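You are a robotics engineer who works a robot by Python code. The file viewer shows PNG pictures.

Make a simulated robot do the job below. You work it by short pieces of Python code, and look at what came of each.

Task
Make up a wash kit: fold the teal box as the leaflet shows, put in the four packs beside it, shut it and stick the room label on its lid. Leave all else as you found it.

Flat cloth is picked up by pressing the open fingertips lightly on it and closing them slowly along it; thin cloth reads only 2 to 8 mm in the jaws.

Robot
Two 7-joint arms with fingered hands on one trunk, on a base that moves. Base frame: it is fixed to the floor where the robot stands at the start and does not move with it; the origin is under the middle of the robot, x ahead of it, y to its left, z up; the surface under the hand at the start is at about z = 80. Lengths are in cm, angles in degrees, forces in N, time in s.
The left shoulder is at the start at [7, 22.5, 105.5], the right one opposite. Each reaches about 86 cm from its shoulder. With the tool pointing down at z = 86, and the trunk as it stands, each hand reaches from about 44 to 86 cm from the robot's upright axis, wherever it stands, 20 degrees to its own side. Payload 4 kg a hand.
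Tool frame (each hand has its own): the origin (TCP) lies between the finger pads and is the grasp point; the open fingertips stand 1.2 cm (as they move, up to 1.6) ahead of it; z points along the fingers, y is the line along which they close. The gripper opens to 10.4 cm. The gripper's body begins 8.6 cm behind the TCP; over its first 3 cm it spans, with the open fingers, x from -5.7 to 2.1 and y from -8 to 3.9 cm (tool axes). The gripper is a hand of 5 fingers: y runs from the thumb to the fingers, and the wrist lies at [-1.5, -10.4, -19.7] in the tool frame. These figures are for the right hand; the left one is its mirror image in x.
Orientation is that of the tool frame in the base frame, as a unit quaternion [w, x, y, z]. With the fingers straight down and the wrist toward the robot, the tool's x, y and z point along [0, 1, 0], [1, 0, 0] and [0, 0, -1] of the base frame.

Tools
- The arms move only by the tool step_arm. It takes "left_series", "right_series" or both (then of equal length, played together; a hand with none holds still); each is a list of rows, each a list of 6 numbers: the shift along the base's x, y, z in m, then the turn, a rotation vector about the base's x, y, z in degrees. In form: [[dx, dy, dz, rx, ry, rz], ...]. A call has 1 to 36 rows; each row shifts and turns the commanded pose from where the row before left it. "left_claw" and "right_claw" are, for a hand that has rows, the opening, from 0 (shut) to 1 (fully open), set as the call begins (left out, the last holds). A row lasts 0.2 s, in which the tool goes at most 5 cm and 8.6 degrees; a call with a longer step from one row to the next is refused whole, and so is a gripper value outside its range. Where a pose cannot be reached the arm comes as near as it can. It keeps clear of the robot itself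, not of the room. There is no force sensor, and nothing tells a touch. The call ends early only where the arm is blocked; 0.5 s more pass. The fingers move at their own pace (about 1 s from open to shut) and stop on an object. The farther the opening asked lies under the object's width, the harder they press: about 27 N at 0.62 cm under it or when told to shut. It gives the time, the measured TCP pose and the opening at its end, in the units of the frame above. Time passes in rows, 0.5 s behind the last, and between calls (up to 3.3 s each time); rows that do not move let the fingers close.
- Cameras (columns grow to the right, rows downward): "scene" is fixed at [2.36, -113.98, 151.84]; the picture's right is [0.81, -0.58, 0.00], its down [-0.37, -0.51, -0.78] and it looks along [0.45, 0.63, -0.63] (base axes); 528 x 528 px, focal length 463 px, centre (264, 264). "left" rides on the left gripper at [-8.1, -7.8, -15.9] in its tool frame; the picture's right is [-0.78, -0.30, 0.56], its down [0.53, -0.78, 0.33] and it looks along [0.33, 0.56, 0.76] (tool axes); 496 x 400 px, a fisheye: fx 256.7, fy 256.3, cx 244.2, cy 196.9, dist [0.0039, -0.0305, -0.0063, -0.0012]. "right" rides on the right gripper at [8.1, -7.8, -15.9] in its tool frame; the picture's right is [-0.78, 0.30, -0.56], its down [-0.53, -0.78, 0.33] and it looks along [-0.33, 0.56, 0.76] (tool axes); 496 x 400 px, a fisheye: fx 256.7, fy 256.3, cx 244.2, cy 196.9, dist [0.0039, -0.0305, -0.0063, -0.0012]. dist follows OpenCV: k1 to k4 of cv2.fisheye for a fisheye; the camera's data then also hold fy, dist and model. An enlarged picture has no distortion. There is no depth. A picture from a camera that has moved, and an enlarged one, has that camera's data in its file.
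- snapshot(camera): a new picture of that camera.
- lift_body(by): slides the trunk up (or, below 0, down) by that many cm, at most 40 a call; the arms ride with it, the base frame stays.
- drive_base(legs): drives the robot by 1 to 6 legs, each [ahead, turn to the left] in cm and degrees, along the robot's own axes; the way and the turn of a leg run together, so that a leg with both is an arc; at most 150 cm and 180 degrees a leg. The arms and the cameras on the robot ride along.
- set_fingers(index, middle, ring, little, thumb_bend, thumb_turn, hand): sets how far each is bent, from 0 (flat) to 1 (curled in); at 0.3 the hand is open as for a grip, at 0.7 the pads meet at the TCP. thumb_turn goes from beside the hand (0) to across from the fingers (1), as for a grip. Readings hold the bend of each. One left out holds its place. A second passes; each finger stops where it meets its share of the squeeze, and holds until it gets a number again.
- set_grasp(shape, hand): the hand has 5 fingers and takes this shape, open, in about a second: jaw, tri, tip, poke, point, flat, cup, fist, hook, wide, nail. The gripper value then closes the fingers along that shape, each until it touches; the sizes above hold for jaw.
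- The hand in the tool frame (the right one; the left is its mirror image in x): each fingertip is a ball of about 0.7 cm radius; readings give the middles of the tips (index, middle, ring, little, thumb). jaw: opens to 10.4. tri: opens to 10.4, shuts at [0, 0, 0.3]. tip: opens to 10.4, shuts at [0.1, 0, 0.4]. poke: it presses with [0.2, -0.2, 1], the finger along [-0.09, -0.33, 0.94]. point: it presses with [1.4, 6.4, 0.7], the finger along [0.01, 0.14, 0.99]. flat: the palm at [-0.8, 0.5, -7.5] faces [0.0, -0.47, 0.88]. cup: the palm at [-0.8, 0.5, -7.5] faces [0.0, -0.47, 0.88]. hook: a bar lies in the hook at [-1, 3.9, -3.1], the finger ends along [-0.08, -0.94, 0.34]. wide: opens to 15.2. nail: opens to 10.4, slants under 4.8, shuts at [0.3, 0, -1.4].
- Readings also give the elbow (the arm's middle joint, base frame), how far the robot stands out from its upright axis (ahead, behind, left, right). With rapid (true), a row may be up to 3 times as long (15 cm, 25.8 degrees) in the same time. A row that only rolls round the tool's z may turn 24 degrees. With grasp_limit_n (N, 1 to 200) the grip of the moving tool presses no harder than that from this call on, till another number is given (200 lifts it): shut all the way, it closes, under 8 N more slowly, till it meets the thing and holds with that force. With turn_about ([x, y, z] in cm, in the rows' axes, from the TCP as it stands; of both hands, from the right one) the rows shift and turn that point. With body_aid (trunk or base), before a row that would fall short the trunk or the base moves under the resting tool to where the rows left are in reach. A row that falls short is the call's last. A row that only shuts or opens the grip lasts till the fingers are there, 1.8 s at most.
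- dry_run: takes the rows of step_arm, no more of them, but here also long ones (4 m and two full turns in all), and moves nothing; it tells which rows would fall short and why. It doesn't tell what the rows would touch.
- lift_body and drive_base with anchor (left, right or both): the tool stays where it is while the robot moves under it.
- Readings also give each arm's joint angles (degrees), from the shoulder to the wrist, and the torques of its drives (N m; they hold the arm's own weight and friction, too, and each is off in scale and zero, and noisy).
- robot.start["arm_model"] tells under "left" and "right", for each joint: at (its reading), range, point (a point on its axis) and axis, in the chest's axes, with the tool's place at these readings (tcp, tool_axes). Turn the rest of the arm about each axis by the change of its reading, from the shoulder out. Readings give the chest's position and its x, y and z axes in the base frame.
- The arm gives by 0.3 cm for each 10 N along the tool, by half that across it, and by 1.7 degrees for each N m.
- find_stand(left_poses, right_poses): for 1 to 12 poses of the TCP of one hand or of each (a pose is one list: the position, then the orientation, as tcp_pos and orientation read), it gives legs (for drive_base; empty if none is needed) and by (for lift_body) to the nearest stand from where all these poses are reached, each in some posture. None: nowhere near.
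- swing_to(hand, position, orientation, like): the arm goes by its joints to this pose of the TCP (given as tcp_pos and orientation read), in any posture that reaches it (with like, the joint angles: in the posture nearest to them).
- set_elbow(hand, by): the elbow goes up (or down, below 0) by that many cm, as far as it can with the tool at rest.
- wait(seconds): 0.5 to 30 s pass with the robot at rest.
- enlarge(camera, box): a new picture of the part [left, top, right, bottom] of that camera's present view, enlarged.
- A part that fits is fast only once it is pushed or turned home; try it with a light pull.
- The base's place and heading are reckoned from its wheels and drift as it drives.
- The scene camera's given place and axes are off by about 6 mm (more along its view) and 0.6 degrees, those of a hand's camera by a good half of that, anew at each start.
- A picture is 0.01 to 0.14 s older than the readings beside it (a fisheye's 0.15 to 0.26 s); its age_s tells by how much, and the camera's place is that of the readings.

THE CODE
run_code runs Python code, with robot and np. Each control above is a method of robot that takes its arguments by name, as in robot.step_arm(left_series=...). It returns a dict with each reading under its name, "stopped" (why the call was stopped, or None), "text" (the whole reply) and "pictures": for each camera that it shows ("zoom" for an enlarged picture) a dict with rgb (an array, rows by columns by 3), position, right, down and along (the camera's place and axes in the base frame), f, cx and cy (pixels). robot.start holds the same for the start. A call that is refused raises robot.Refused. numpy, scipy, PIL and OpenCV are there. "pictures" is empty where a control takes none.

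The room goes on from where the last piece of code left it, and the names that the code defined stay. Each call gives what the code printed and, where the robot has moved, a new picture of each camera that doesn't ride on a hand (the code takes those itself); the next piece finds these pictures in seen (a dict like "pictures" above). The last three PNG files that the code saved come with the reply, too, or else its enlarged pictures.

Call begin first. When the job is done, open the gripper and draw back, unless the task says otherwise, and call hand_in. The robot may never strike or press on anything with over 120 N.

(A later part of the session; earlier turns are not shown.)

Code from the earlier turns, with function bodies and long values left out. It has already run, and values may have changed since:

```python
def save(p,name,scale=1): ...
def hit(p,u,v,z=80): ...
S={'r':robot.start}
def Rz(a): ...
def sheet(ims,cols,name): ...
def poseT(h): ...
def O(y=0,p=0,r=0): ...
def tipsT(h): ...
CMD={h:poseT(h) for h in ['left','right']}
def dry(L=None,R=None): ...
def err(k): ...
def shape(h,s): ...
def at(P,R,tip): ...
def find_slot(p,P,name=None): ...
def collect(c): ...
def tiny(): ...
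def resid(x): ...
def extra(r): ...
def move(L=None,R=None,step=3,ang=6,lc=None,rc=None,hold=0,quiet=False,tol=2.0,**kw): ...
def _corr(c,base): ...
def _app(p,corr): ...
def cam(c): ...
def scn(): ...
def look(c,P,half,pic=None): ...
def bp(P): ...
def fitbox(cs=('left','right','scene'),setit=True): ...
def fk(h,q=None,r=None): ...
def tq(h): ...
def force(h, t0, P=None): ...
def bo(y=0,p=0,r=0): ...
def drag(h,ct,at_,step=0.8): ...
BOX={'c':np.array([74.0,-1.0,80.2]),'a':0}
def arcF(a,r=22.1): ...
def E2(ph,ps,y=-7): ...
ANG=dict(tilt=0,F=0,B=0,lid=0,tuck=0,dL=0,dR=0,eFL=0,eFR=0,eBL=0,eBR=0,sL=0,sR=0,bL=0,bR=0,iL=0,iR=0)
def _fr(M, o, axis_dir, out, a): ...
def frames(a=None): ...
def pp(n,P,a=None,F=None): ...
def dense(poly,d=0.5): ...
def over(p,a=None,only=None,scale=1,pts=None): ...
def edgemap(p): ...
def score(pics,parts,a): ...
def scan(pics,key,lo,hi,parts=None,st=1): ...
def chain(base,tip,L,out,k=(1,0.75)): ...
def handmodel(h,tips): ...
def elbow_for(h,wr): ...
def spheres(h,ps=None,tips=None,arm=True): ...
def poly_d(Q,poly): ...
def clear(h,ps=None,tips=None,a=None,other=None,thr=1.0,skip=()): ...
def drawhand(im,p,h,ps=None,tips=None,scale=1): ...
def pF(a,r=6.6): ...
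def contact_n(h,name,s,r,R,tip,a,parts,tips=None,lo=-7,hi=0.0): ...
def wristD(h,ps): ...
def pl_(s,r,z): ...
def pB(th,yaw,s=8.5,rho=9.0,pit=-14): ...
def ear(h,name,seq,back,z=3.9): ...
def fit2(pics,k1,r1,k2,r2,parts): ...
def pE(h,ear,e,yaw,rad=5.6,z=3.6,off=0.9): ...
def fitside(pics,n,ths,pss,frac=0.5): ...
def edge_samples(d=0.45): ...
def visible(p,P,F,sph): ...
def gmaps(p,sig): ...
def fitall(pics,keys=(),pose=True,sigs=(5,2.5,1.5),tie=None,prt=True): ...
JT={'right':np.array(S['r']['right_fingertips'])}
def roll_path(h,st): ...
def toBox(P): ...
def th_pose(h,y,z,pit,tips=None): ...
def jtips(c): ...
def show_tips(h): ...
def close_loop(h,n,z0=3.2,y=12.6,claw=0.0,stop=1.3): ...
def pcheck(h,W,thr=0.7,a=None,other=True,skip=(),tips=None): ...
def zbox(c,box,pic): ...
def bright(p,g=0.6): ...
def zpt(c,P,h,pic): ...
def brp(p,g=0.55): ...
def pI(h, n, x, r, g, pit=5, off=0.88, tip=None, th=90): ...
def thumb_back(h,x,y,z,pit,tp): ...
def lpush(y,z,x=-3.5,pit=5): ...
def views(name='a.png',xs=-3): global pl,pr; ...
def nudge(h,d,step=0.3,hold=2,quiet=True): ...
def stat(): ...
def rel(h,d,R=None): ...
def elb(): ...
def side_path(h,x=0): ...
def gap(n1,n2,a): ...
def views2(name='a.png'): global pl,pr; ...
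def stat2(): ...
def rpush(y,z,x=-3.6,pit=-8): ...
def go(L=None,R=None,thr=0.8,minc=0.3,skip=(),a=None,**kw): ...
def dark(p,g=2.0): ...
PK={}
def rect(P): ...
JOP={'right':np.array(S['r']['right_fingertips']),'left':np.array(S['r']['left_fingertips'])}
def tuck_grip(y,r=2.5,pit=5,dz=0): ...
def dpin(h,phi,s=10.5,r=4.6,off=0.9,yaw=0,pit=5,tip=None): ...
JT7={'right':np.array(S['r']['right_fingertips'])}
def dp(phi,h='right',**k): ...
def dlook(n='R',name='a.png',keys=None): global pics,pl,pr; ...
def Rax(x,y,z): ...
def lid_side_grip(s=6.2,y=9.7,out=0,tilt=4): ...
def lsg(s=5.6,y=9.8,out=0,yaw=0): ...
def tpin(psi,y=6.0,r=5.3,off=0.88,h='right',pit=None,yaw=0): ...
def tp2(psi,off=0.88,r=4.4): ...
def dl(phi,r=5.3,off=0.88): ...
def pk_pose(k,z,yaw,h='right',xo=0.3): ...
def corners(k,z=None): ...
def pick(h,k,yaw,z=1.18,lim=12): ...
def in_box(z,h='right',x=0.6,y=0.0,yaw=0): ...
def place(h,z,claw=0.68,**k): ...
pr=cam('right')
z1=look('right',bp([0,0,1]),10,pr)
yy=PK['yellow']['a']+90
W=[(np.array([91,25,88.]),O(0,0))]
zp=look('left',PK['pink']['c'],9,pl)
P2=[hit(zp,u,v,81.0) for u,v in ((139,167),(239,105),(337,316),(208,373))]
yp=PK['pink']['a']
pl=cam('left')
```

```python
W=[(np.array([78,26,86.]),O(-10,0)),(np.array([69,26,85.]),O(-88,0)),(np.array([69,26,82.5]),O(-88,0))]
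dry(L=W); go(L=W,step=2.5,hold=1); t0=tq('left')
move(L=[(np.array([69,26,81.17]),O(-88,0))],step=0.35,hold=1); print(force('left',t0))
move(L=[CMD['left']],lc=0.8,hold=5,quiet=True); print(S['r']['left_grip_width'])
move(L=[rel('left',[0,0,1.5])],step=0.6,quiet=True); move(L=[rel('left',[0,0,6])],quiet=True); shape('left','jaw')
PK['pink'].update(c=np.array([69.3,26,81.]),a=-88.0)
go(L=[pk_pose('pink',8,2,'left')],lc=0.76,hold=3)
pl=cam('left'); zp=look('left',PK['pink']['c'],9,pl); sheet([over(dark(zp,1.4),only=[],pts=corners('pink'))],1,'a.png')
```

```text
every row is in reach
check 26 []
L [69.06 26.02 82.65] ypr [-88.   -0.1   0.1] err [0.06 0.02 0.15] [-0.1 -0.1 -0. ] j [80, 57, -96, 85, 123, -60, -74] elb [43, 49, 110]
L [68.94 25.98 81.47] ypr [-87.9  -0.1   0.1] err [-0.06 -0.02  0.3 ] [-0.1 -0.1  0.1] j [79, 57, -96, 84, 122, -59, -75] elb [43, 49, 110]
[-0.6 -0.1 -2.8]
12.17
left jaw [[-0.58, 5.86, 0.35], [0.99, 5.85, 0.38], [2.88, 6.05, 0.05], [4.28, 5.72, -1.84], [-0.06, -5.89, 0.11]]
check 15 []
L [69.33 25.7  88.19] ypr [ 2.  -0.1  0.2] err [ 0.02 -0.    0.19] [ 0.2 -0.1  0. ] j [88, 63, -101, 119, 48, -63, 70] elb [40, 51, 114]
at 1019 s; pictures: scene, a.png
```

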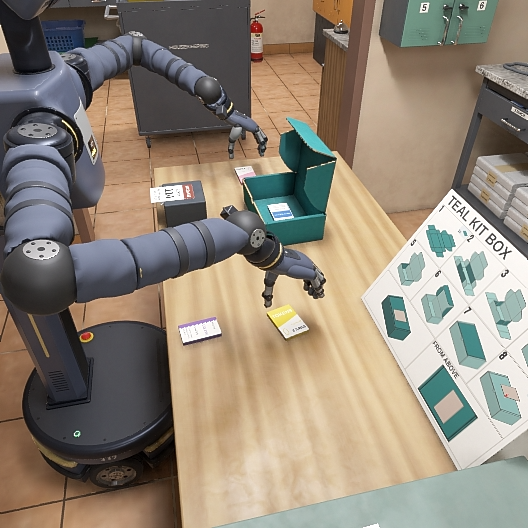

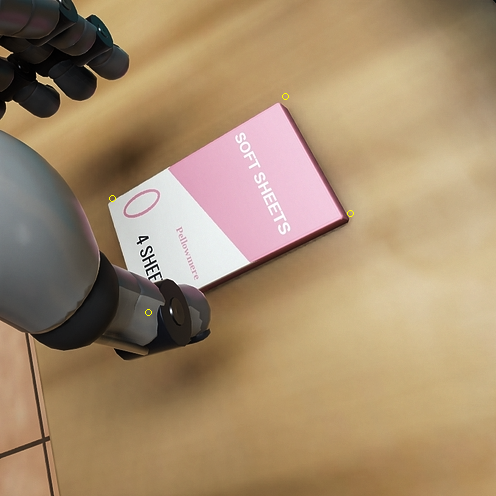

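```python
Q=[hit(zp,u,v,81.0) for u,v in ((108,202),(280,102),(345,217))]
e=Q[1]-Q[0]; PK['pink'].update(c=(Q[0]+Q[2])/2,a=(np.degrees(np.arctan2(e[1],e[0]))+180)%180-180); print(PK['pink'],np.linalg.norm(e),np.linalg.norm(Q[2]-Q[1]))
yp=PK['pink']['a']+90
pick('left','pink',yp,z=1.15)
W=[rel('left',[0,0,6.5]),(bp([-7,12,12.5]),bo(0,0)),(bp([-5,1,12]),bo(0,0)),in_box(11.5,'left')]
go(L=W,step=2.5,hold=2); pcheck('left',[in_box(2.5,'left')],thr=1.2)
pl=cam('left'); sheet([brp(look('left',bp([0,0,6]),11,pl)),look('scene',bp([0,0,8]),14)],2,'a.png')
```

```text
{'c': array([69.27840799, 26.29188234, 81.        ]), 'L': np.float64(9.89588411963255), 'W': np.float64(5.574819524219134), 'a': np.float64(-88.43960610279467), 't': 1.0} 9.921914818995786 5.506143706184918
L [69.44 25.87 81.34] ypr [ 1.5 -0.   0.3] err [ 0.16 -0.12  0.19] [ 0.3 -0.  -0.1] j [81, 62, -102, 115, 40, -57, 74] elb [41, 51, 110]
F [ 0.6 -0.2 -1.2]
w 4.8 [[-0.64, 2.96, 0.38], [1.1, 3.0, 0.38], [2.78, 2.88, -0.11], [4.17, 2.66, -1.22], [-0.08, -3.52, 0.3]] [-0.  -0.4 -0.9]
w 4.78
check 27 []
L [74.66  0.12 91.83] ypr [ 2.5 -0.1 -0.1] err [0.08 0.05 0.33] [-0.1 -0.1 -0.2] j [92, 18, -96, 96, 54, -80, 86] elb [56, 31, 115]
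check 6 [(1.1, 'ix3/floor', 5), (1.1, 'mid3/floor', 5), (1.1, 'th3/floor', 5)]
at 1031 s; pictures: scene, a.png
```

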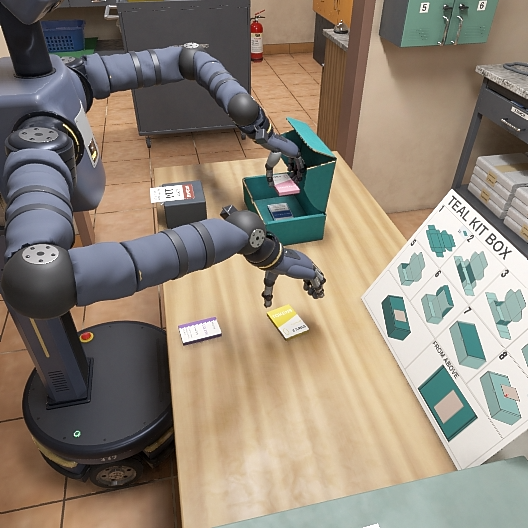

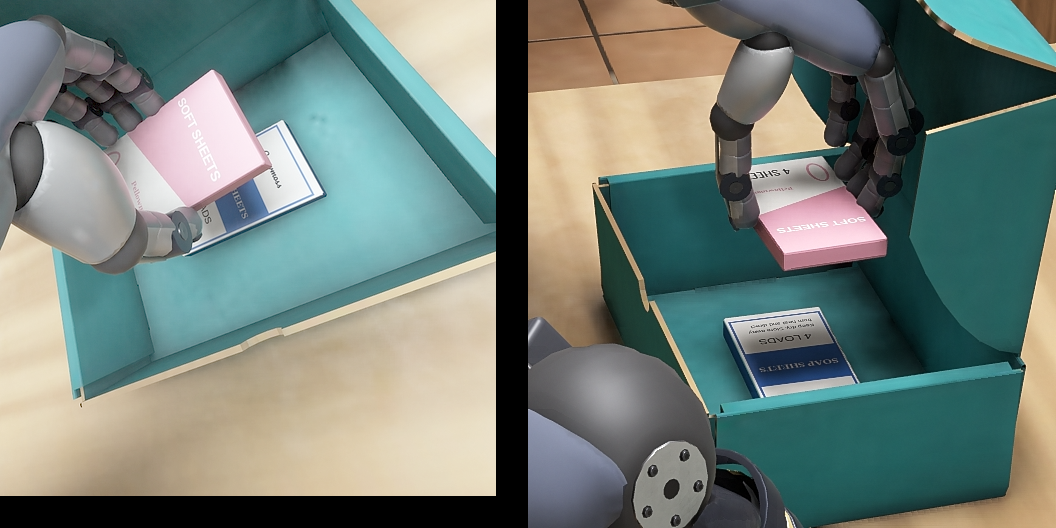

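```python
place('left',1.15+0.24+1.08,y=0.15)
pl=cam('left'); z1=brp(look('left',bp([0,0,2]),10,pl))
go(L=[(bp([-7,2,12.5]),bo(0,0)),(bp([-7,22,15]),bo(-25,-10))],quiet=True,hold=1)
pr=cam('right'); z2=look('right',PK['yellow']['c'],8,pr)
sheet([z1,over(dark(z2,1.5),only=[],pts=corners('yellow'))],2,'a.png')
```

```text
L [74.71  0.2  82.95] ypr [ 2.5 -0.2  0.1] err [ 0.15 -0.02  0.48] [ 0.1 -0.2 -0.2] j [83, 17, -101, 93, 44, -74, 90] elb [56, 30, 110]
F [ 0.1 -0.4 -2.7]
w 6.99
check 6 []
check 20 []
at 1041 s; pictures: scene, a.png
```

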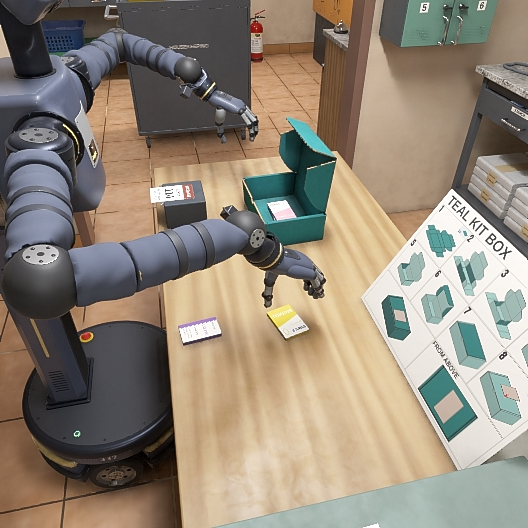

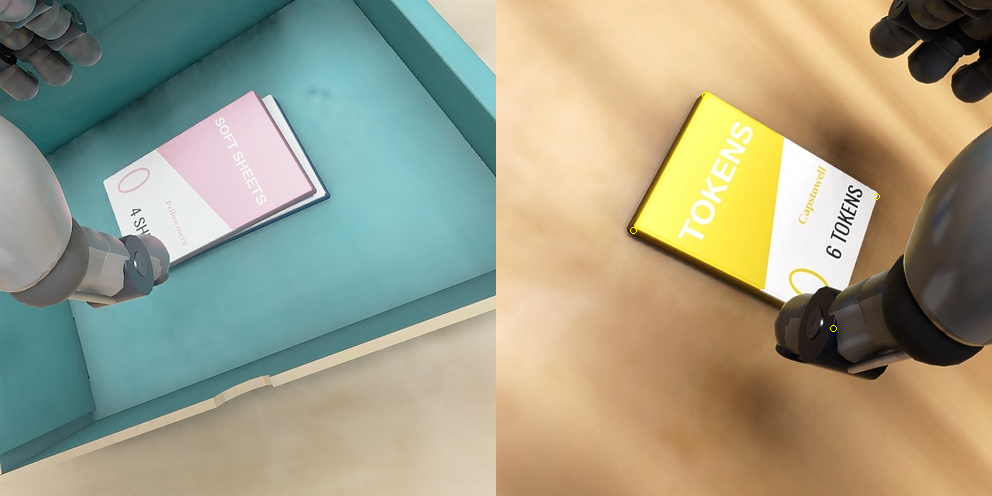

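```python
pick('right','yellow',yy,z=1.08)
pr=cam('right'); sheet([dark(look('right',poseT('right')[0],8,pr),1.4),look('scene',poseT('right')[0],9)],2,'a.png')
```

```text
R [ 65.54 -38.28  81.23] ypr [15.2  0.2  0.2] err [0.17 0.25 0.15] [ 0.1  0.2 -0.1] j [74, 82, -96, 110, 66, -35, 23] elb [29, -55, 111]
F [-1.1 -0.1  0.5]
w 4.85 [[0.64, 3.11, 0.37], [-1.13, 3.13, 0.43], [-2.71, 3.09, -0.07], [-4.27, 2.74, -1.21], [0.16, -3.51, 0.23]] [-3.4 -0.4  1.4]
w 4.83
at 1047 s; pictures: scene, a.png
```

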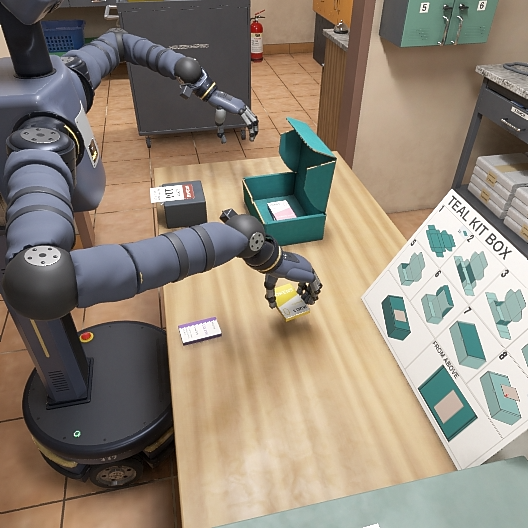

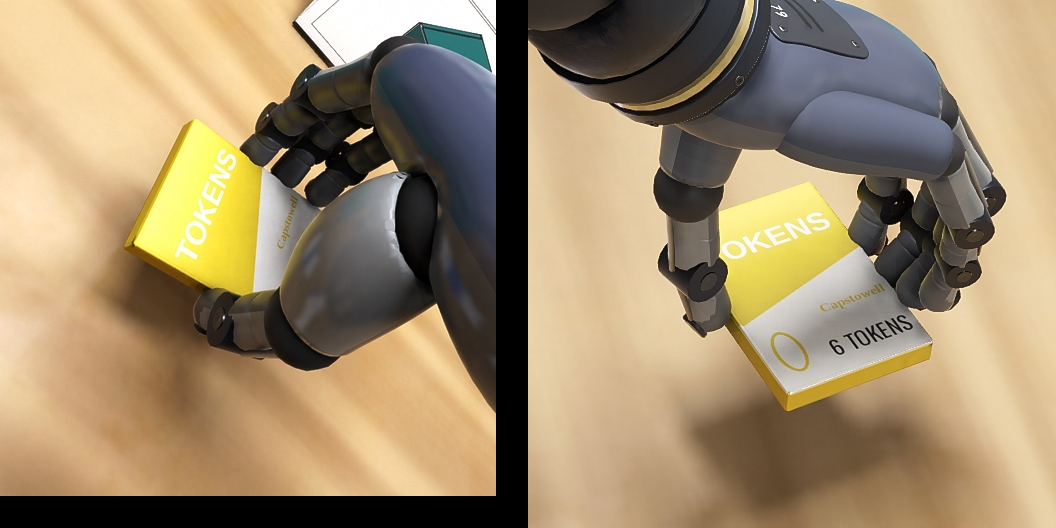

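```python
W=[rel('right',[0,0,6]),(bp([-11,-14,12.5]),bo(5,0)),(bp([-5,-2,12]),bo(0,0)),in_box(11.5)]
go(R=W,step=2.5,hold=1,quiet=True)
place('right',1.18+0.24+2.08)
pr=cam('right'); z1=brp(look('right',bp([0,0,2]),10,pr))
yv=PK['purple']['a']+90
W=[(bp([-9,-3,12.5]),bo(0,0)),(bp([-14,-18,13]),bo(25,0)),pk_pose('purple',8,yv)]; dry(R=W+[pk_pose('purple',1.1,yv)])
go(R=W,rc=0.7,hold=2)
pr=cam('right'); z2=look('right',PK['purple']['c'],8,pr)
sheet([z1,over(dark(z2,1.5),only=[],pts=corners('purple'))],2,'a.png')
```

```text
check 35 []
R [74.69  1.11 83.8 ] ypr [ 2.7 -0.3  0.2] err [0.15 0.44 0.3 ] [ 0.2 -0.3 -0.1] j [79, 17, -93, 93, 42, -75, 80] elb [55, -31, 107]
F [-0.8 -0.1 -3.6]
w 7.19
check 5 []
every row is in reach
check 35 []
R [ 47.05 -37.4   88.03] ypr [97.2 -0.4  0.3] err [0.24 0.18 0.03] [ 0.4  0.3 -0. ] j [79, 99, -91, 117, 124, -74, -88] elb [21, -55, 114]
at 1064 s; pictures: scene, a.png
```

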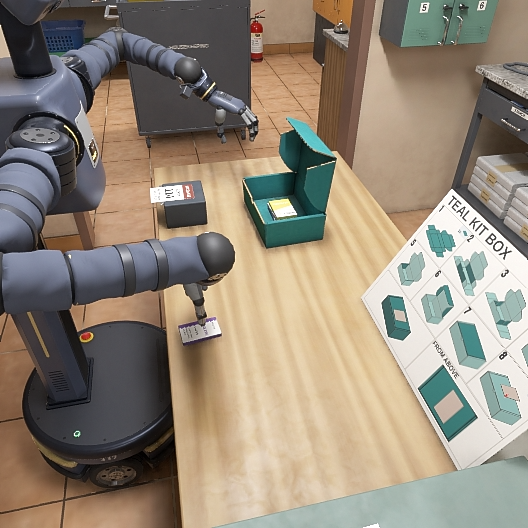

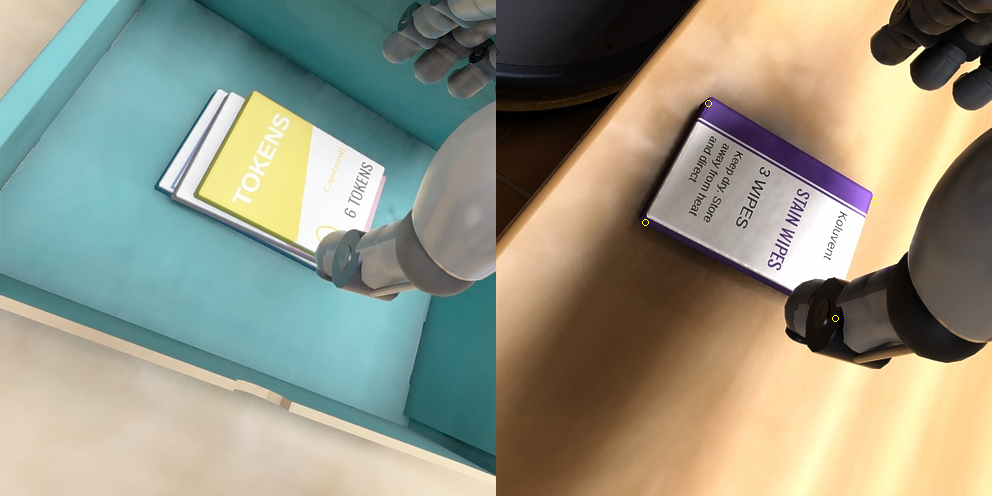

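```python
PK['purple']['c']=PK['purple']['c']+[0,0.1,0]
pick('right','purple',yv,z=1.1)
pr=cam('right'); sheet([dark(look('right',poseT('right')[0],8,pr),1.4),look('scene',poseT('right')[0],9)],2,'a.png')
```

```text
R [ 46.92 -37.33  81.16] ypr [97.1 -0.4  0.3] err [0.1  0.15 0.06] [ 0.4  0.3 -0.1] j [72, 95, -98, 114, 122, -64, -95] elb [22, -56, 114]
F [-0.3 -0.2 -1.5]
w 4.37 [[0.6, 2.71, 0.36], [-1.14, 2.73, 0.38], [-2.84, 2.57, 0.02], [-4.32, 4.31, -1.33], [0.08, -3.38, 0.26]] [-0.1  0.4 -3.2]
w 4.36
at 1071 s; pictures: scene, a.png
```

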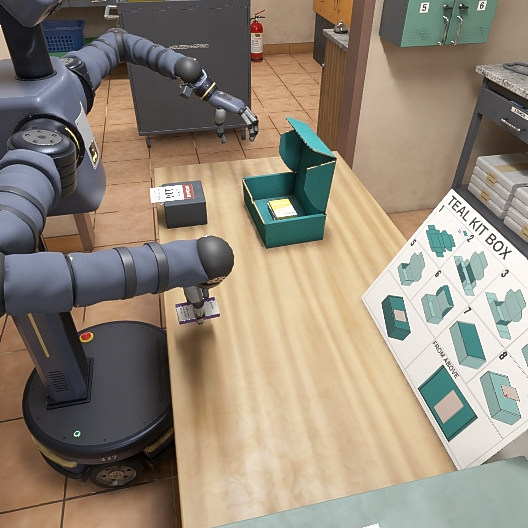

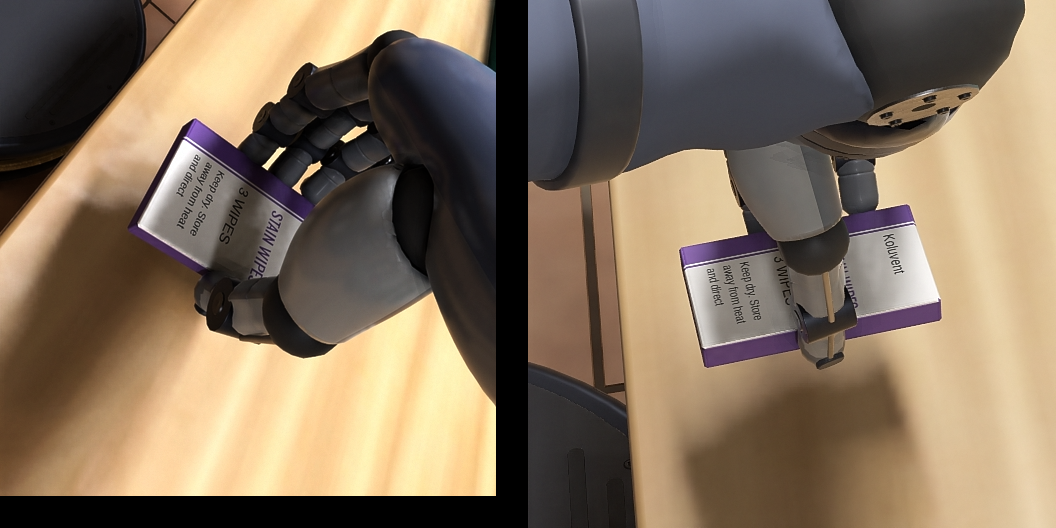

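```python
W=[rel('right',[0,0,6]),(bp([-14,-18,12.5]),bo(30,0)),(bp([-5,-2,12]),bo(0,0)),in_box(11.5,x=0.8)]
go(R=W,step=2.5,hold=1,quiet=True)
place('right',1.2+0.24+2.08+0.9,x=0.8,claw=0.64)
pr=cam('right'); z1=brp(look('right',bp([0,0,2]),10,pr))
go(R=[(bp([-9,-3,12.5]),bo(0,0)),(bp([-11,-12,15]),bo(15,-10))],quiet=True,hold=2)
pr=cam('right'); pl=cam('left'); zs=look('scene',bp([0,0,10]),20)
pics=[zs,pr,pl,look('right',bp([2,0,10]),14,pr),look('left',bp([2,0,10]),14,pl)]
fitall(pics,['F','B','lid','tuck','dL','dR','sL','sR'],sigs=(2.5,1.5))
sheet([z1,over(zs),over(brp(pics[3])),over(brp(pics[4]))],2,'a.png')
```

```text
check 38 []
R [74.98  0.86 84.72] ypr [3.  0.1 0.3] err [0.23 0.19 0.3 ] [0.3 0.1 0.2] j [78, 18, -92, 92, 42, -75, 79] elb [55, -31, 108]
F [-0.8  0.1 -3.6]
w 6.67
check 4 []
check 14 []
box [73.88  0.35] 2.76 {'F': np.float64(86.6), 'B': np.float64(83.2), 'lid': np.float64(0.7), 'tuck': np.float64(70.9), 'dL': np.float64(89.6), 'dR': np.float64(96.9), 'sL': np.float64(88.6), 'sR': np.float64(92.5)}
at 1085 s; pictures: scene, a.png
```

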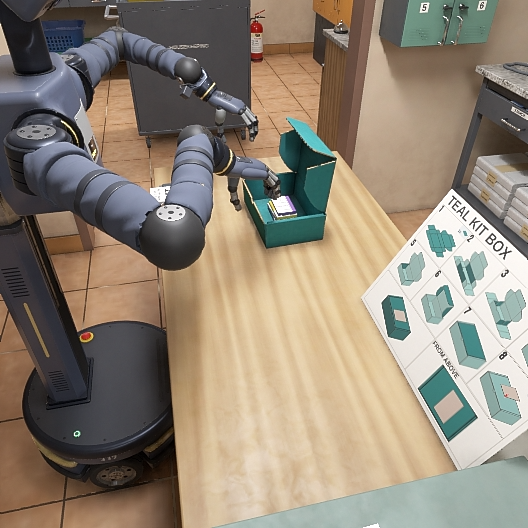

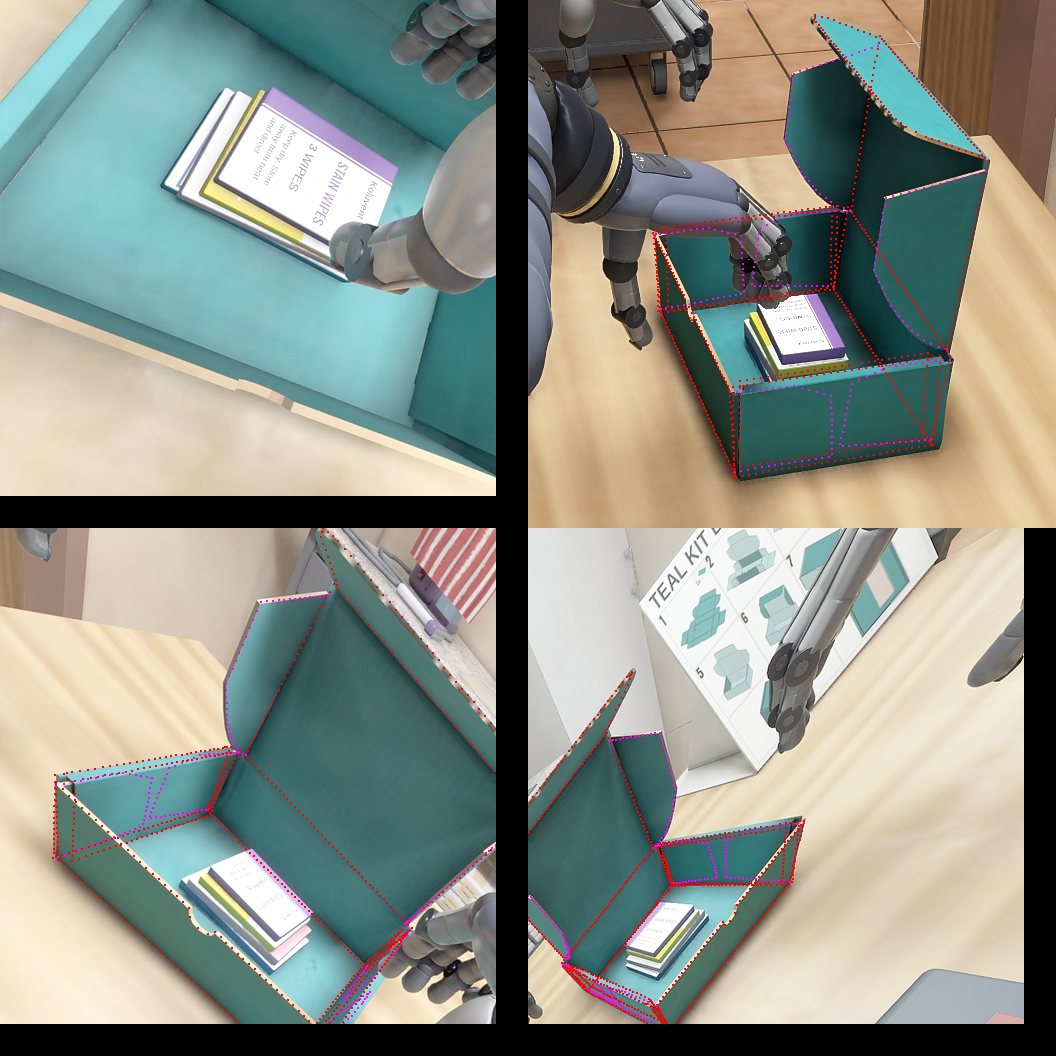

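```python
ANG.update(sL=90,sR=91,dL=93,dR=96)
def lidA(al,B_=None,psi=None):
    B_=ANG['B'] if B_ is None else B_; a={'B':B_,'lid':180-al-B_}
    if psi is not None: a['tuck']=psi
    return a
def alpha(): return 180-ANG['B']-ANG['lid']
def lpin(al,pit,tips,s=12.9,y=4.0,off=0.88,B_=None):
    a=lidA(al,B_); return at(pp('lid',[0,s,-off],a)+Rz(BOX['a']).apply([0,y,0]),bo(0,pit),tips[1]),a
def lhold(z,y=12.0,x=1.2): return at(bp([x,y,z]),bo(-90,-35),JT['left'][1])
sl_=spheres('left',lhold(8.5),JT['left']); print(alpha())
for al,pit in [(104,14),(96,14),(80,8),(65,0),(55,-8)]:
    w,a=lpin(al,pit,JOP['right']); print(al,wristD('right',w),np.round(toBox(w[0]+w[1].apply(JOP['right'][1])),1),clear('right',w,tips=JOP['right'],a=a if al<100 else None,other=sl_,thr=0.7),'|',clear('left',lhold(8.5),JT['left'],a=a,thr=0.5))
J46=jtips(0.46)
for al,pit,psi in [(45,-2,71),(35,-14,71),(30,-35,88),(30,-45,100),(24,-50,100),(22,-30,100),(10,-25,98),(0,-22,90)]:
    w,a=lpin(al,pit,J46,B_=88); a['tuck']=psi; print(al,np.round(toBox(w[0]+w[1].apply(J46[4])),1),clear('right',w,tips=J46,a=a,other=sl_,thr=0.9),'|',clear('left',lhold(8.5),JT['left'],a=a,thr=0.5))
```

```text
96.08000000000001
104 58.7 [12.4  4.  20. ] th2/tuck:0.5 | ix3/bL:-0.1 ix3/sL:-0.1 mid3/bL:-0.1 mid3/sL:-0.1 ix3/iL:0.2 mid3/iL:0.2 ring3/bL:0.4 ring3/sL:0.4
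96 57.2 [10.7  4.  20.4] ix2/lid:-0.4 ix2/tuck:-0.4 ix3/lid:-0.3 ix3/tuck:-0.3 mid3/lid:0.0 ring3/lid:0.1 lit3/lid:0.2 lit3/tuck:0.2 ring2/lid:0.3 | ix3/bL:-0.1 ix3/sL:-0.1 mid3/bL:-0.1 mid3/sL:-0.1 ix3/iL:0.2 mid3/iL:0.2 ring3/bL:0.4 ring3/sL:0.4
80 51.7 [ 7.1  4.  20.5] ix2/lid:-0.1 ix2/tuck:-0.1 ix3/lid:-0.0 ix3/tuck:-0.0 mid3/lid:0.0 ring3/lid:0.2 lit3/lid:0.6 lit3/tuck:0.6 ring2/lid:0.6 | ix3/bL:-0.1 ix3/sL:-0.1 mid3/bL:-0.1 mid3/sL:-0.1 ix3/iL:0.2 mid3/iL:0.2 ring3/bL:0.4 ring3/sL:0.4
65 46.0 [ 3.8  4.  19.7] ix3/lid:0.0 mid3/lid:0.0 ix2/lid:0.2 ix2/tuck:0.2 ix3/tuck:0.2 ring3/lid:0.2 | ix3/bL:-0.1 ix3/sL:-0.1 mid3/bL:-0.1 mid3/sL:-0.1 ix3/iL:0.2 mid3/iL:0.2 mid2/dL:0.3 mid3/dL:0.3 ring3/bL:0.4
55 41.7 [ 1.8  4.  18.7] ix3/lid:0.0 mid3/lid:0.0 ix2/lid:0.2 ix2/tuck:0.2 ring3/lid:0.2 ix3/tuck:0.3 | ix3/bL:-0.1 ix3/sL:-0.1 mid3/bL:-0.1 mid3/sL:-0.1 ix3/iL:0.2 mid2/dL:0.2 mid3/iL:0.2 mid3/dL:0.3 ring3/bL:0.4
45 [-6.9  5.2 17.3] ix3/lid:0.0 mid3/lid:0.0 th3/tuck:0.2 ring3/lid:0.4 | ix3/bL:-0.1 ix3/sL:-0.1 mid3/bL:-0.1 mid3/sL:-0.1 mid2/dL:0.1 ix3/iL:0.2 mid3/dL:0.2 mid3/iL:0.2 ring3/bL:0.4
35 [-8.3  5.2 14.4] ix3/lid:0.0 mid3/lid:0.0 th3/tuck:0.0 ring3/lid:0.4 | ix3/bL:-0.1 ix3/sL:-0.1 mid3/bL:-0.1 mid3/sL:-0.1 mid2/dL:0.1 mid3/dL:0.1 ix3/iL:0.2 mid3/iL:0.2 ring3/bL:0.4
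30 [-8.   5.2 11.4] th3/tuck:-0.2 mid3/lid:0.0 ix3/lid:0.1 ring3/lid:0.3 | ix3/bL:-0.1 ix3/sL:-0.1 mid3/bL:-0.1 mid3/sL:-0.1 mid2/dL:0.1 mid3/dL:0.1 ix3/iL:0.2 mid3/iL:0.2 mid2/lid:0.3
30 [-7.4  5.2 10.6] th3/tuck:-0.2 mid3/lid:0.0 ix3/lid:0.1 ring3/lid:0.2 lit3/lid:0.7 lit3/tuck:0.8 | ix3/bL:-0.1 ix3/sL:-0.1 mid3/bL:-0.1 mid3/sL:-0.1 mid2/dL:0.1 mid3/dL:0.1 ix3/iL:0.2 mid3/iL:0.2 mid2/lid:0.3
24 [-7.7  5.2  9.1] th3/tuck:-0.1 mid3/lid:0.0 ix3/lid:0.1 ring3/lid:0.2 th3/F:0.6 lit3/lid:0.7 lit3/tuck:0.8 | ix3/bL:-0.1 ix3/sL:-0.1 mid3/bL:-0.1 mid3/sL:-0.1 mid2/dL:0.0 mid2/lid:0.0 mid3/dL:0.1 mid3/lid:0.1 ix3/iL:0.2
22 [-9.2  5.2 10.3] ix3/lid:0.0 mid3/lid:0.0 ring3/lid:0.4 | ix3/bL:-0.1 ix3/sL:-0.1 mid3/bL:-0.1 mid3/sL:-0.1 mid2/dL:0.0 mid2/lid:-0.0 mid3/lid:0.0 mid3/dL:0.1 ix3/iL:0.2
10 [-10.4   5.2   8.3] ix3/lid:0.0 mid3/lid:0.0 ring3/lid:0.4 | ix3/bL:-0.1 ix3/sL:-0.1 mid3/bL:-0.1 mid3/sL:-0.1 ix3/iL:0.2 mid3/dL:0.2 mid3/iL:0.2 mid3/lid:0.2 ix3/dL:0.3
0 [-10.9   5.2   6.3] ix3/lid:-0.0 mid3/lid:0.0 ring3/lid:0.4 | ix3/bL:-0.1 ix3/sL:-0.1 mid3/bL:-0.1 mid3/sL:-0.1 ix3/iL:0.2 mid3/iL:0.2 ring3/bL:0.4 ring3/sL:0.4 ix3/lid:0.5
at 1085 s; pictures: none, as the robot has not moved
```

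```python
def lhold(z,y=11.95,x=1.2): return at(bp([x,y,z]),bo(-90,-35),JT7['left'][1])
print(clear('left',lhold(8.5),JT7['left'],a=lidA(30),thr=0.6))
go(L=[(lhold(14,y=17)),lhold(10,y=12.6)],lc=0.75,hold=2,quiet=True); JT7['left']=np.array(S['r']['left_fingertips']); 
w0=lpin(105,20,JOP['right'])[0]; print(wristD('right',w0))
WR=[(bp([-9,-8,24]),bo(5,0)),(bp([-2,0,33]),bo(0,10)),(w0[0]+[0,0,9],bo(0,12)),w0]; dry(R=WR)
move(R=[CMD['right']],rc=1.0,hold=3,quiet=True)
go(R=WR,step=2.5,hold=1,quiet=True,minc=0.2)
move(L=[lhold(9.2)],step=0.6,hold=2,quiet=True); tL0=tq('left'); tR0=tq('right')
pl=cam('left'); pr=cam('right'); z1=look('left',bp([1,11.5,8]),4,pl); z2=look('right',bp([1,11.5,8]),5,pr); z3=look('scene',bp([3,5,14]),14)
sheet([over(brp(p),only=['sL','iL','dL','lid']) for p in (z1,z2,z3)],3,'a.png'); show_tips('left')
```

```text
ix3/bL:-0.1 ix3/sL:-0.1 mid3/bL:-0.1 mid3/sL:-0.1 ix3/iL:0.2 mid3/iL:0.2 mid2/dL:0.3 ring3/bL:0.3 ring3/sL:0.3
check 16 []
61.5
every row is in reach
check 31 [(0.7, 'th2/tuck', 30), (0.8, 'th3/tuck', 30)]
7.77 [[-0.4, 11.9, 9.3], [1.2, 12.0, 9.4], [0.2, 19.6, 4.1]]
at 1097 s; pictures: scene, a.png
```

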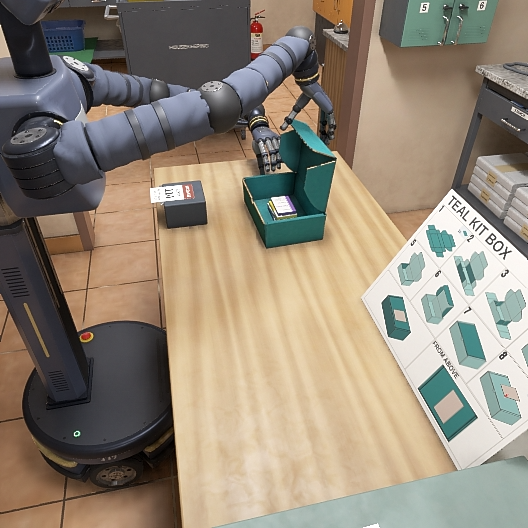

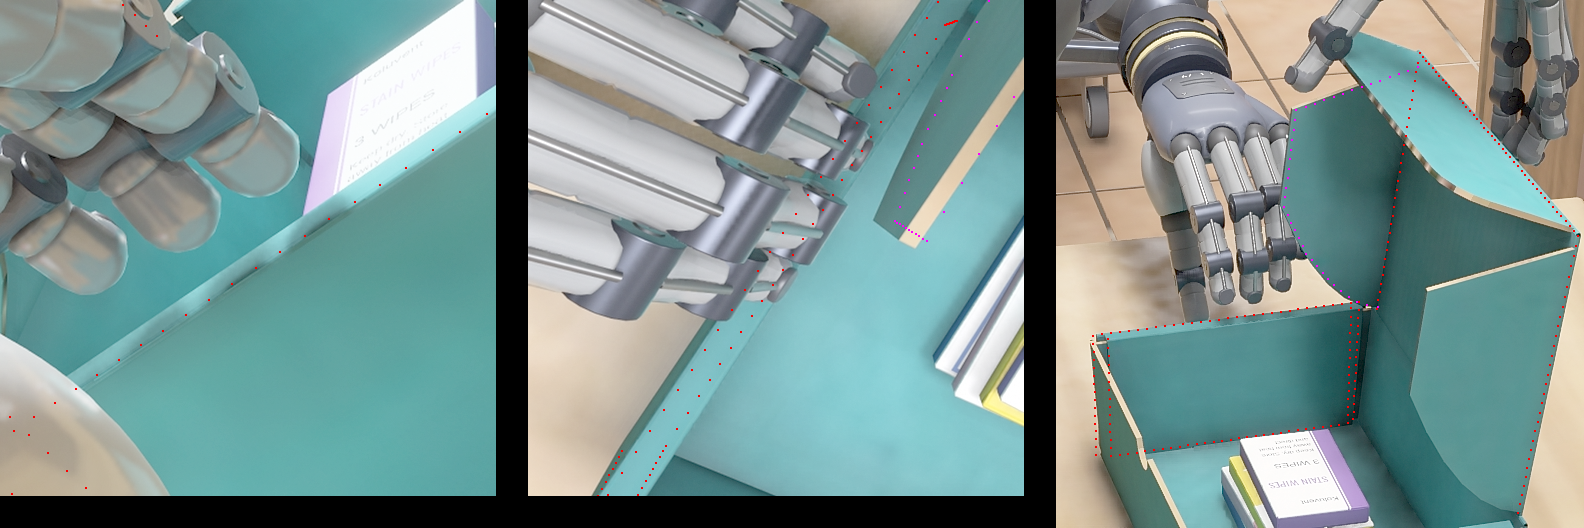

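```python
move(L=[lhold(7.55,y=11.9)],step=0.4,hold=2); print(force('left',tL0,tipsT('left')[1])); show_tips('left')
def clook(name='a.png',keys=('B','lid','tuck'),pose=True):
    global pl,pr,pics
    pl=cam('left'); pr=cam('right'); zs=look('scene',bp([0,0,10]),17)
    pics=[zs,pl,pr,look('left',bp([-1,6,10]),10,pl),look('right',bp([0,9,10]),9,pr)]
    fitall(pics,keys,pose=pose,sigs=(4,2.5,1.5)); print('alpha',round(alpha(),1))
    ims=[over(brp(p),only=['lid','tuck','dR','dL','F','sR','sL']) for p in (zs,pics[3],pics[4])]; sheet(ims,3,name); return ims
WW=[lpin(al,pit,JOP['right'],B_=B_)[0] for al,pit,B_ in [(97,20,83),(88,16,85),(79,11,86),(70,5,87),(60,-2,88)]]
move(R=WW[:3],step=0.8,ang=3,hold=2,quiet=True); print(force('right',tR0,tipsT('right')[1]))
ANG.update(lidA(79,86)); IM=clook()
if np.linalg.norm(force('right',tR0,tipsT('right')[1]))<8:
    move(R=WW[3:],step=0.8,ang=3,hold=2,quiet=True); print(force('right',tR0,tipsT('right')[1]))
    ANG.update(lidA(60,88)); IM+=clook()
sheet(IM,3,'a.png'); show_tips('left'); elb()
```

```text
L [73.4  16.01 85.88] ypr [-87.7 -36.1   0.7] err [ 0.13 -0.21  0.67] [-1.1 -0.6 -0.1] j [56, 46, -64, 68, 144, -67, -92] elb [44, 44, 101]
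[ 0.8 -2.  -9. ]
8.0 [[-0.3, 11.7, 8.4], [1.4, 11.5, 8.5], [0.3, 19.2, 2.9]]
[-2.2 -0.1  2.5]
box [73.99  0.38] 2.48 {'B': np.float64(87.6), 'lid': np.float64(14.6), 'tuck': np.float64(67.2)}
alpha 77.8
[-2.9  0.1  2.1]
box [73.88  0.45] 2.76 {'B': np.float64(88.0), 'lid': np.float64(30.4), 'tuck': np.float64(68.8)}
alpha 61.6
7.85 [[-0.4, 11.7, 8.4], [1.3, 11.7, 8.3], [0.2, 19.2, 2.9]]
at 1107 s; pictures: scene, a.png
```

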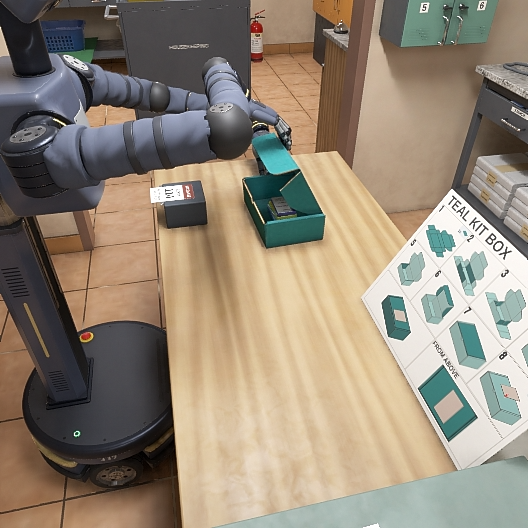

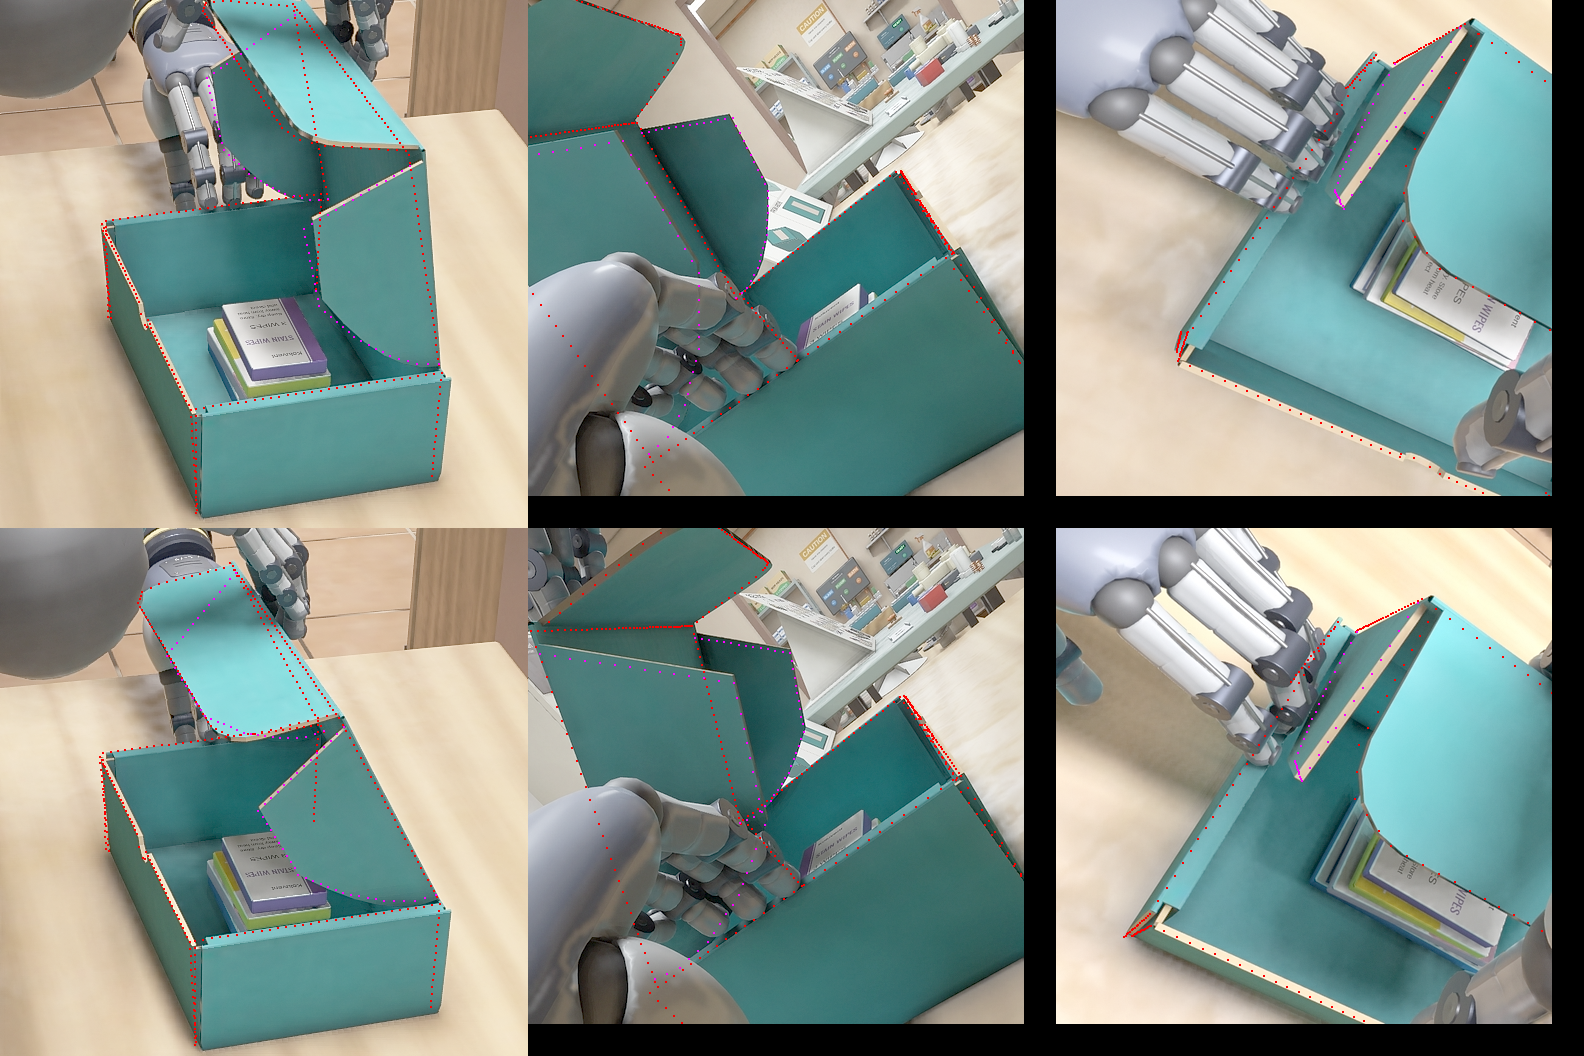

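```python
move(R=[lpin(al,pit,JOP['right'],B_=88,s=12.7)[0] for al,pit in [(54,0),(48,2)]],step=0.8,ang=3,hold=1,quiet=True); print(force('right',tR0,tipsT('right')[1]))
for c in (0.82,0.64,0.46):
    move(R=[lpin(48,2,jtips(c),B_=88,s=12.7)[0]],rc=c,step=1.0,hold=2,quiet=True,grasp_limit_n=27); print(S['r']['right_grip_width'])
J46=np.array(S['r']['right_fingertips']); print(J46,force('right',tR0,tipsT('right')[1]))
ANG.update(lidA(48,88)); IM=clook(); show_tips('right'); elb()
```

```text
[-3.4 -0.7  2.2]
8.79
8.44
8.45
[[ 0.5   4.47  0.81]
 [-1.09  4.79  0.43]
 [-2.61  4.6   0.08]
 [-4.26  4.69 -1.42]
 [ 0.09 -4.06  0.38]] [ 0.6 -0.2  1.2]
box [73.95  0.4 ] 2.72 {'B': np.float64(88.2), 'lid': np.float64(37.7), 'tuck': np.float64(76.2)}
alpha 54.1
8.45 [[1.5, 5.8, 17.3], [1.8, 4.3, 17.7], [-7.0, 5.4, 18.1]]
at 1112 s; pictures: scene, a.png
```

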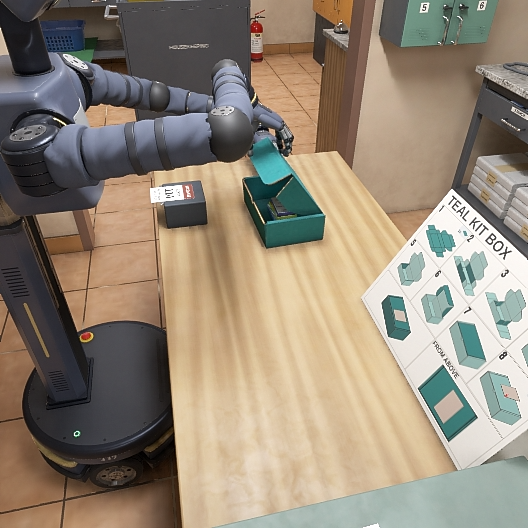

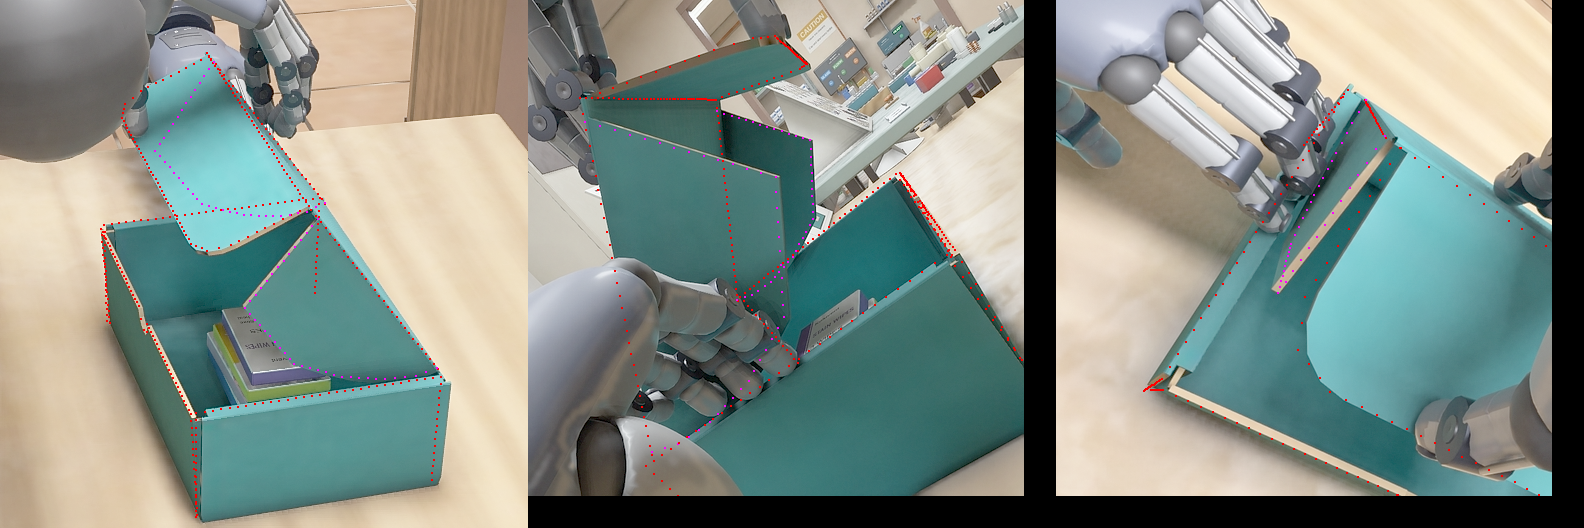

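```python
move(R=[CMD['right']],rc=0.86,hold=4,quiet=True); JW=np.array(S['r']['right_fingertips']); print(S['r']['right_grip_width'],JW,S['r']['right_bend'])
JWn=jtips(0.86); JWn[:4,2]=[0.37,0.42,0.03,-1.6]; JWn[4,2]=0.25
from scipy.optimize import brentq
def two(al,psi,r=5.2,y=4.0,B_=88.5,tips=None,toff=0.88):
    tips=JWn if tips is None else tips; a=lidA(al,B_,psi); Fr=frames(a)
    T=toBox(pp('tuck',[0,r,-toff],F=Fr)); dv=tips[1]-tips[4]; d=np.hypot(dv[1],dv[2])
    f=lambda s: np.linalg.norm(toBox(pp('lid',[0,s,-0.88],F=Fr))-T)-d
    s=brentq(f,2,13.5); P=toBox(pp('lid',[0,s,-0.88],F=Fr)); v=P-T
    pit=-np.degrees(np.arctan2(v[2],v[0]))-np.degrees(np.arctan2(dv[2],dv[1]))
    return at(bp(P+[0,y,0]),bo(0,pit),tips[1]),a,s,pit
SEQ=[(53,71,5.2,1.2),(45,72,5.2,1.0),(38,76,5.2,.88),(34,86,5.2,.88),(31,96,5.1,.88),(29,101,5.0,.88),(24,101,4.9,.88),(22,101,4.6,.88)]
for al,psi,r_,to in SEQ:
    w,a,s,pit=two(al,psi,r_,toff=to); print(al,psi,round(s,1),round(pit,1),np.round(toBox(w[0]+w[1].apply(JWn[4])),1),'tip',np.round(toBox(pp('tuck',[0,6.8,0],a)),1),clear('right',w,tips=JWn,a=a,other=spheres('left'),thr=0.7))
```

```text
9.01 [[ 0.59  5.17  0.4 ]
 [-1.13  5.16  0.36]
 [-2.65  5.17  0.01]
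 [-4.3   5.12 -1.62]
 [-0.04 -5.26  0.31]] [0.36, 0.36, 0.35, 0.37, 0.35, 0.98]
53 71 8.7 20.6 [-6.4  5.2 19. ] tip [-7.6 -0.  17.4] mid3/lid:0.0 ix3/lid:0.1 th3/tuck:0.3 ring3/lid:0.4
45 72 8.5 11.9 [-7.8  5.2 16.7] tip [-8.7 -0.  15.1] mid3/lid:0.0 ix3/lid:0.1 th3/tuck:0.1 ring3/lid:0.4
38 76 8.2 3.6 [-8.5  5.2 14.3] tip [-9.2 -0.  12.6] mid3/lid:0.0 th3/tuck:-0.0 ix3/lid:0.1 ring3/lid:0.4
34 86 7.5 -2.3 [-8.4  5.2 12.4] tip [-8.7 -0.  10.6] mid3/lid:0.0 th3/tuck:-0.0 ix3/lid:0.1 ring3/lid:0.4
31 96 6.7 -5.6 [-7.8  5.2 11.1] tip [-7.8  0.   9.2] mid3/lid:0.0 th3/tuck:-0.0 ix3/lid:0.1 ring3/lid:0.4
29 101 6.2 -7.0 [-7.5  5.2 10.4] tip [-7.3 -0.   8.4] mid3/lid:0.0 th3/tuck:-0.0 ix3/lid:0.1 ring3/lid:0.4
24 101 6.1 -11.4 [-7.7  5.2  9.2] tip [-7.3  0.   7.1] mid3/lid:0.0 th3/tuck:-0.0 ix3/lid:0.1 ring3/lid:0.4 th3/F:0.7
22 101 6.0 -11.4 [-7.7  5.2  8.9] tip [-7.2  0.   6.6] mid3/lid:0.0 th3/tuck:-0.0 ix3/lid:0.1 ring3/lid:0.4 th3/F:0.4
at 1114 s; pictures: scene
```

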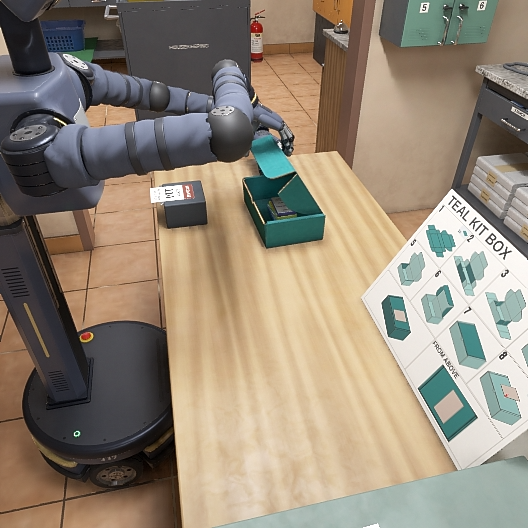

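```python
WW=[two(al,psi,r_,toff=to)[0] for al,psi,r_,to in SEQ]
wmid=lpin(54,11,JWn,B_=88.3,s=10.2)[0]
move(R=[wmid,WW[0],WW[1]],step=0.7,ang=3,hold=2,quiet=True); print(force('right',tR0,tipsT('right')[1]))
ANG.update(lidA(45,88.5,72)); IM=clook(); show_tips('right')
move(R=WW[2:4],step=0.6,ang=3,hold=2,quiet=True); print(force('right',tR0,tipsT('right')[1]))
ANG.update(lidA(34,88.5,86)); IM+=clook(keys=('B','lid','tuck','F')); show_tips('right'); show_tips('left'); sheet(IM,3,'a.png'); elb()
```

```text
[-1.3 -0.3  1.5]
box [73.91  0.3 ] 2.86 {'B': np.float64(88.8), 'lid': np.float64(43.0), 'tuck': np.float64(76.0)}
alpha 48.2
9.15 [[2.6, 6.1, 14.6], [2.7, 4.4, 14.6], [-7.6, 5.4, 16.7]]
[ 1.1 -0.6  2. ]
box [73.91  0.46] 2.58 {'B': np.float64(88.5), 'lid': np.float64(54.6), 'tuck': np.float64(87.6), 'F': np.float64(89.0)}
alpha 36.9
9.17 [[2.2, 5.8, 12.9], [2.2, 4.2, 12.9], [-8.2, 5.2, 12.7]]
8.01 [[-0.4, 11.7, 8.3], [1.2, 11.8, 8.3], [0.1, 19.2, 2.9]]
at 1119 s; pictures: scene, a.png
```

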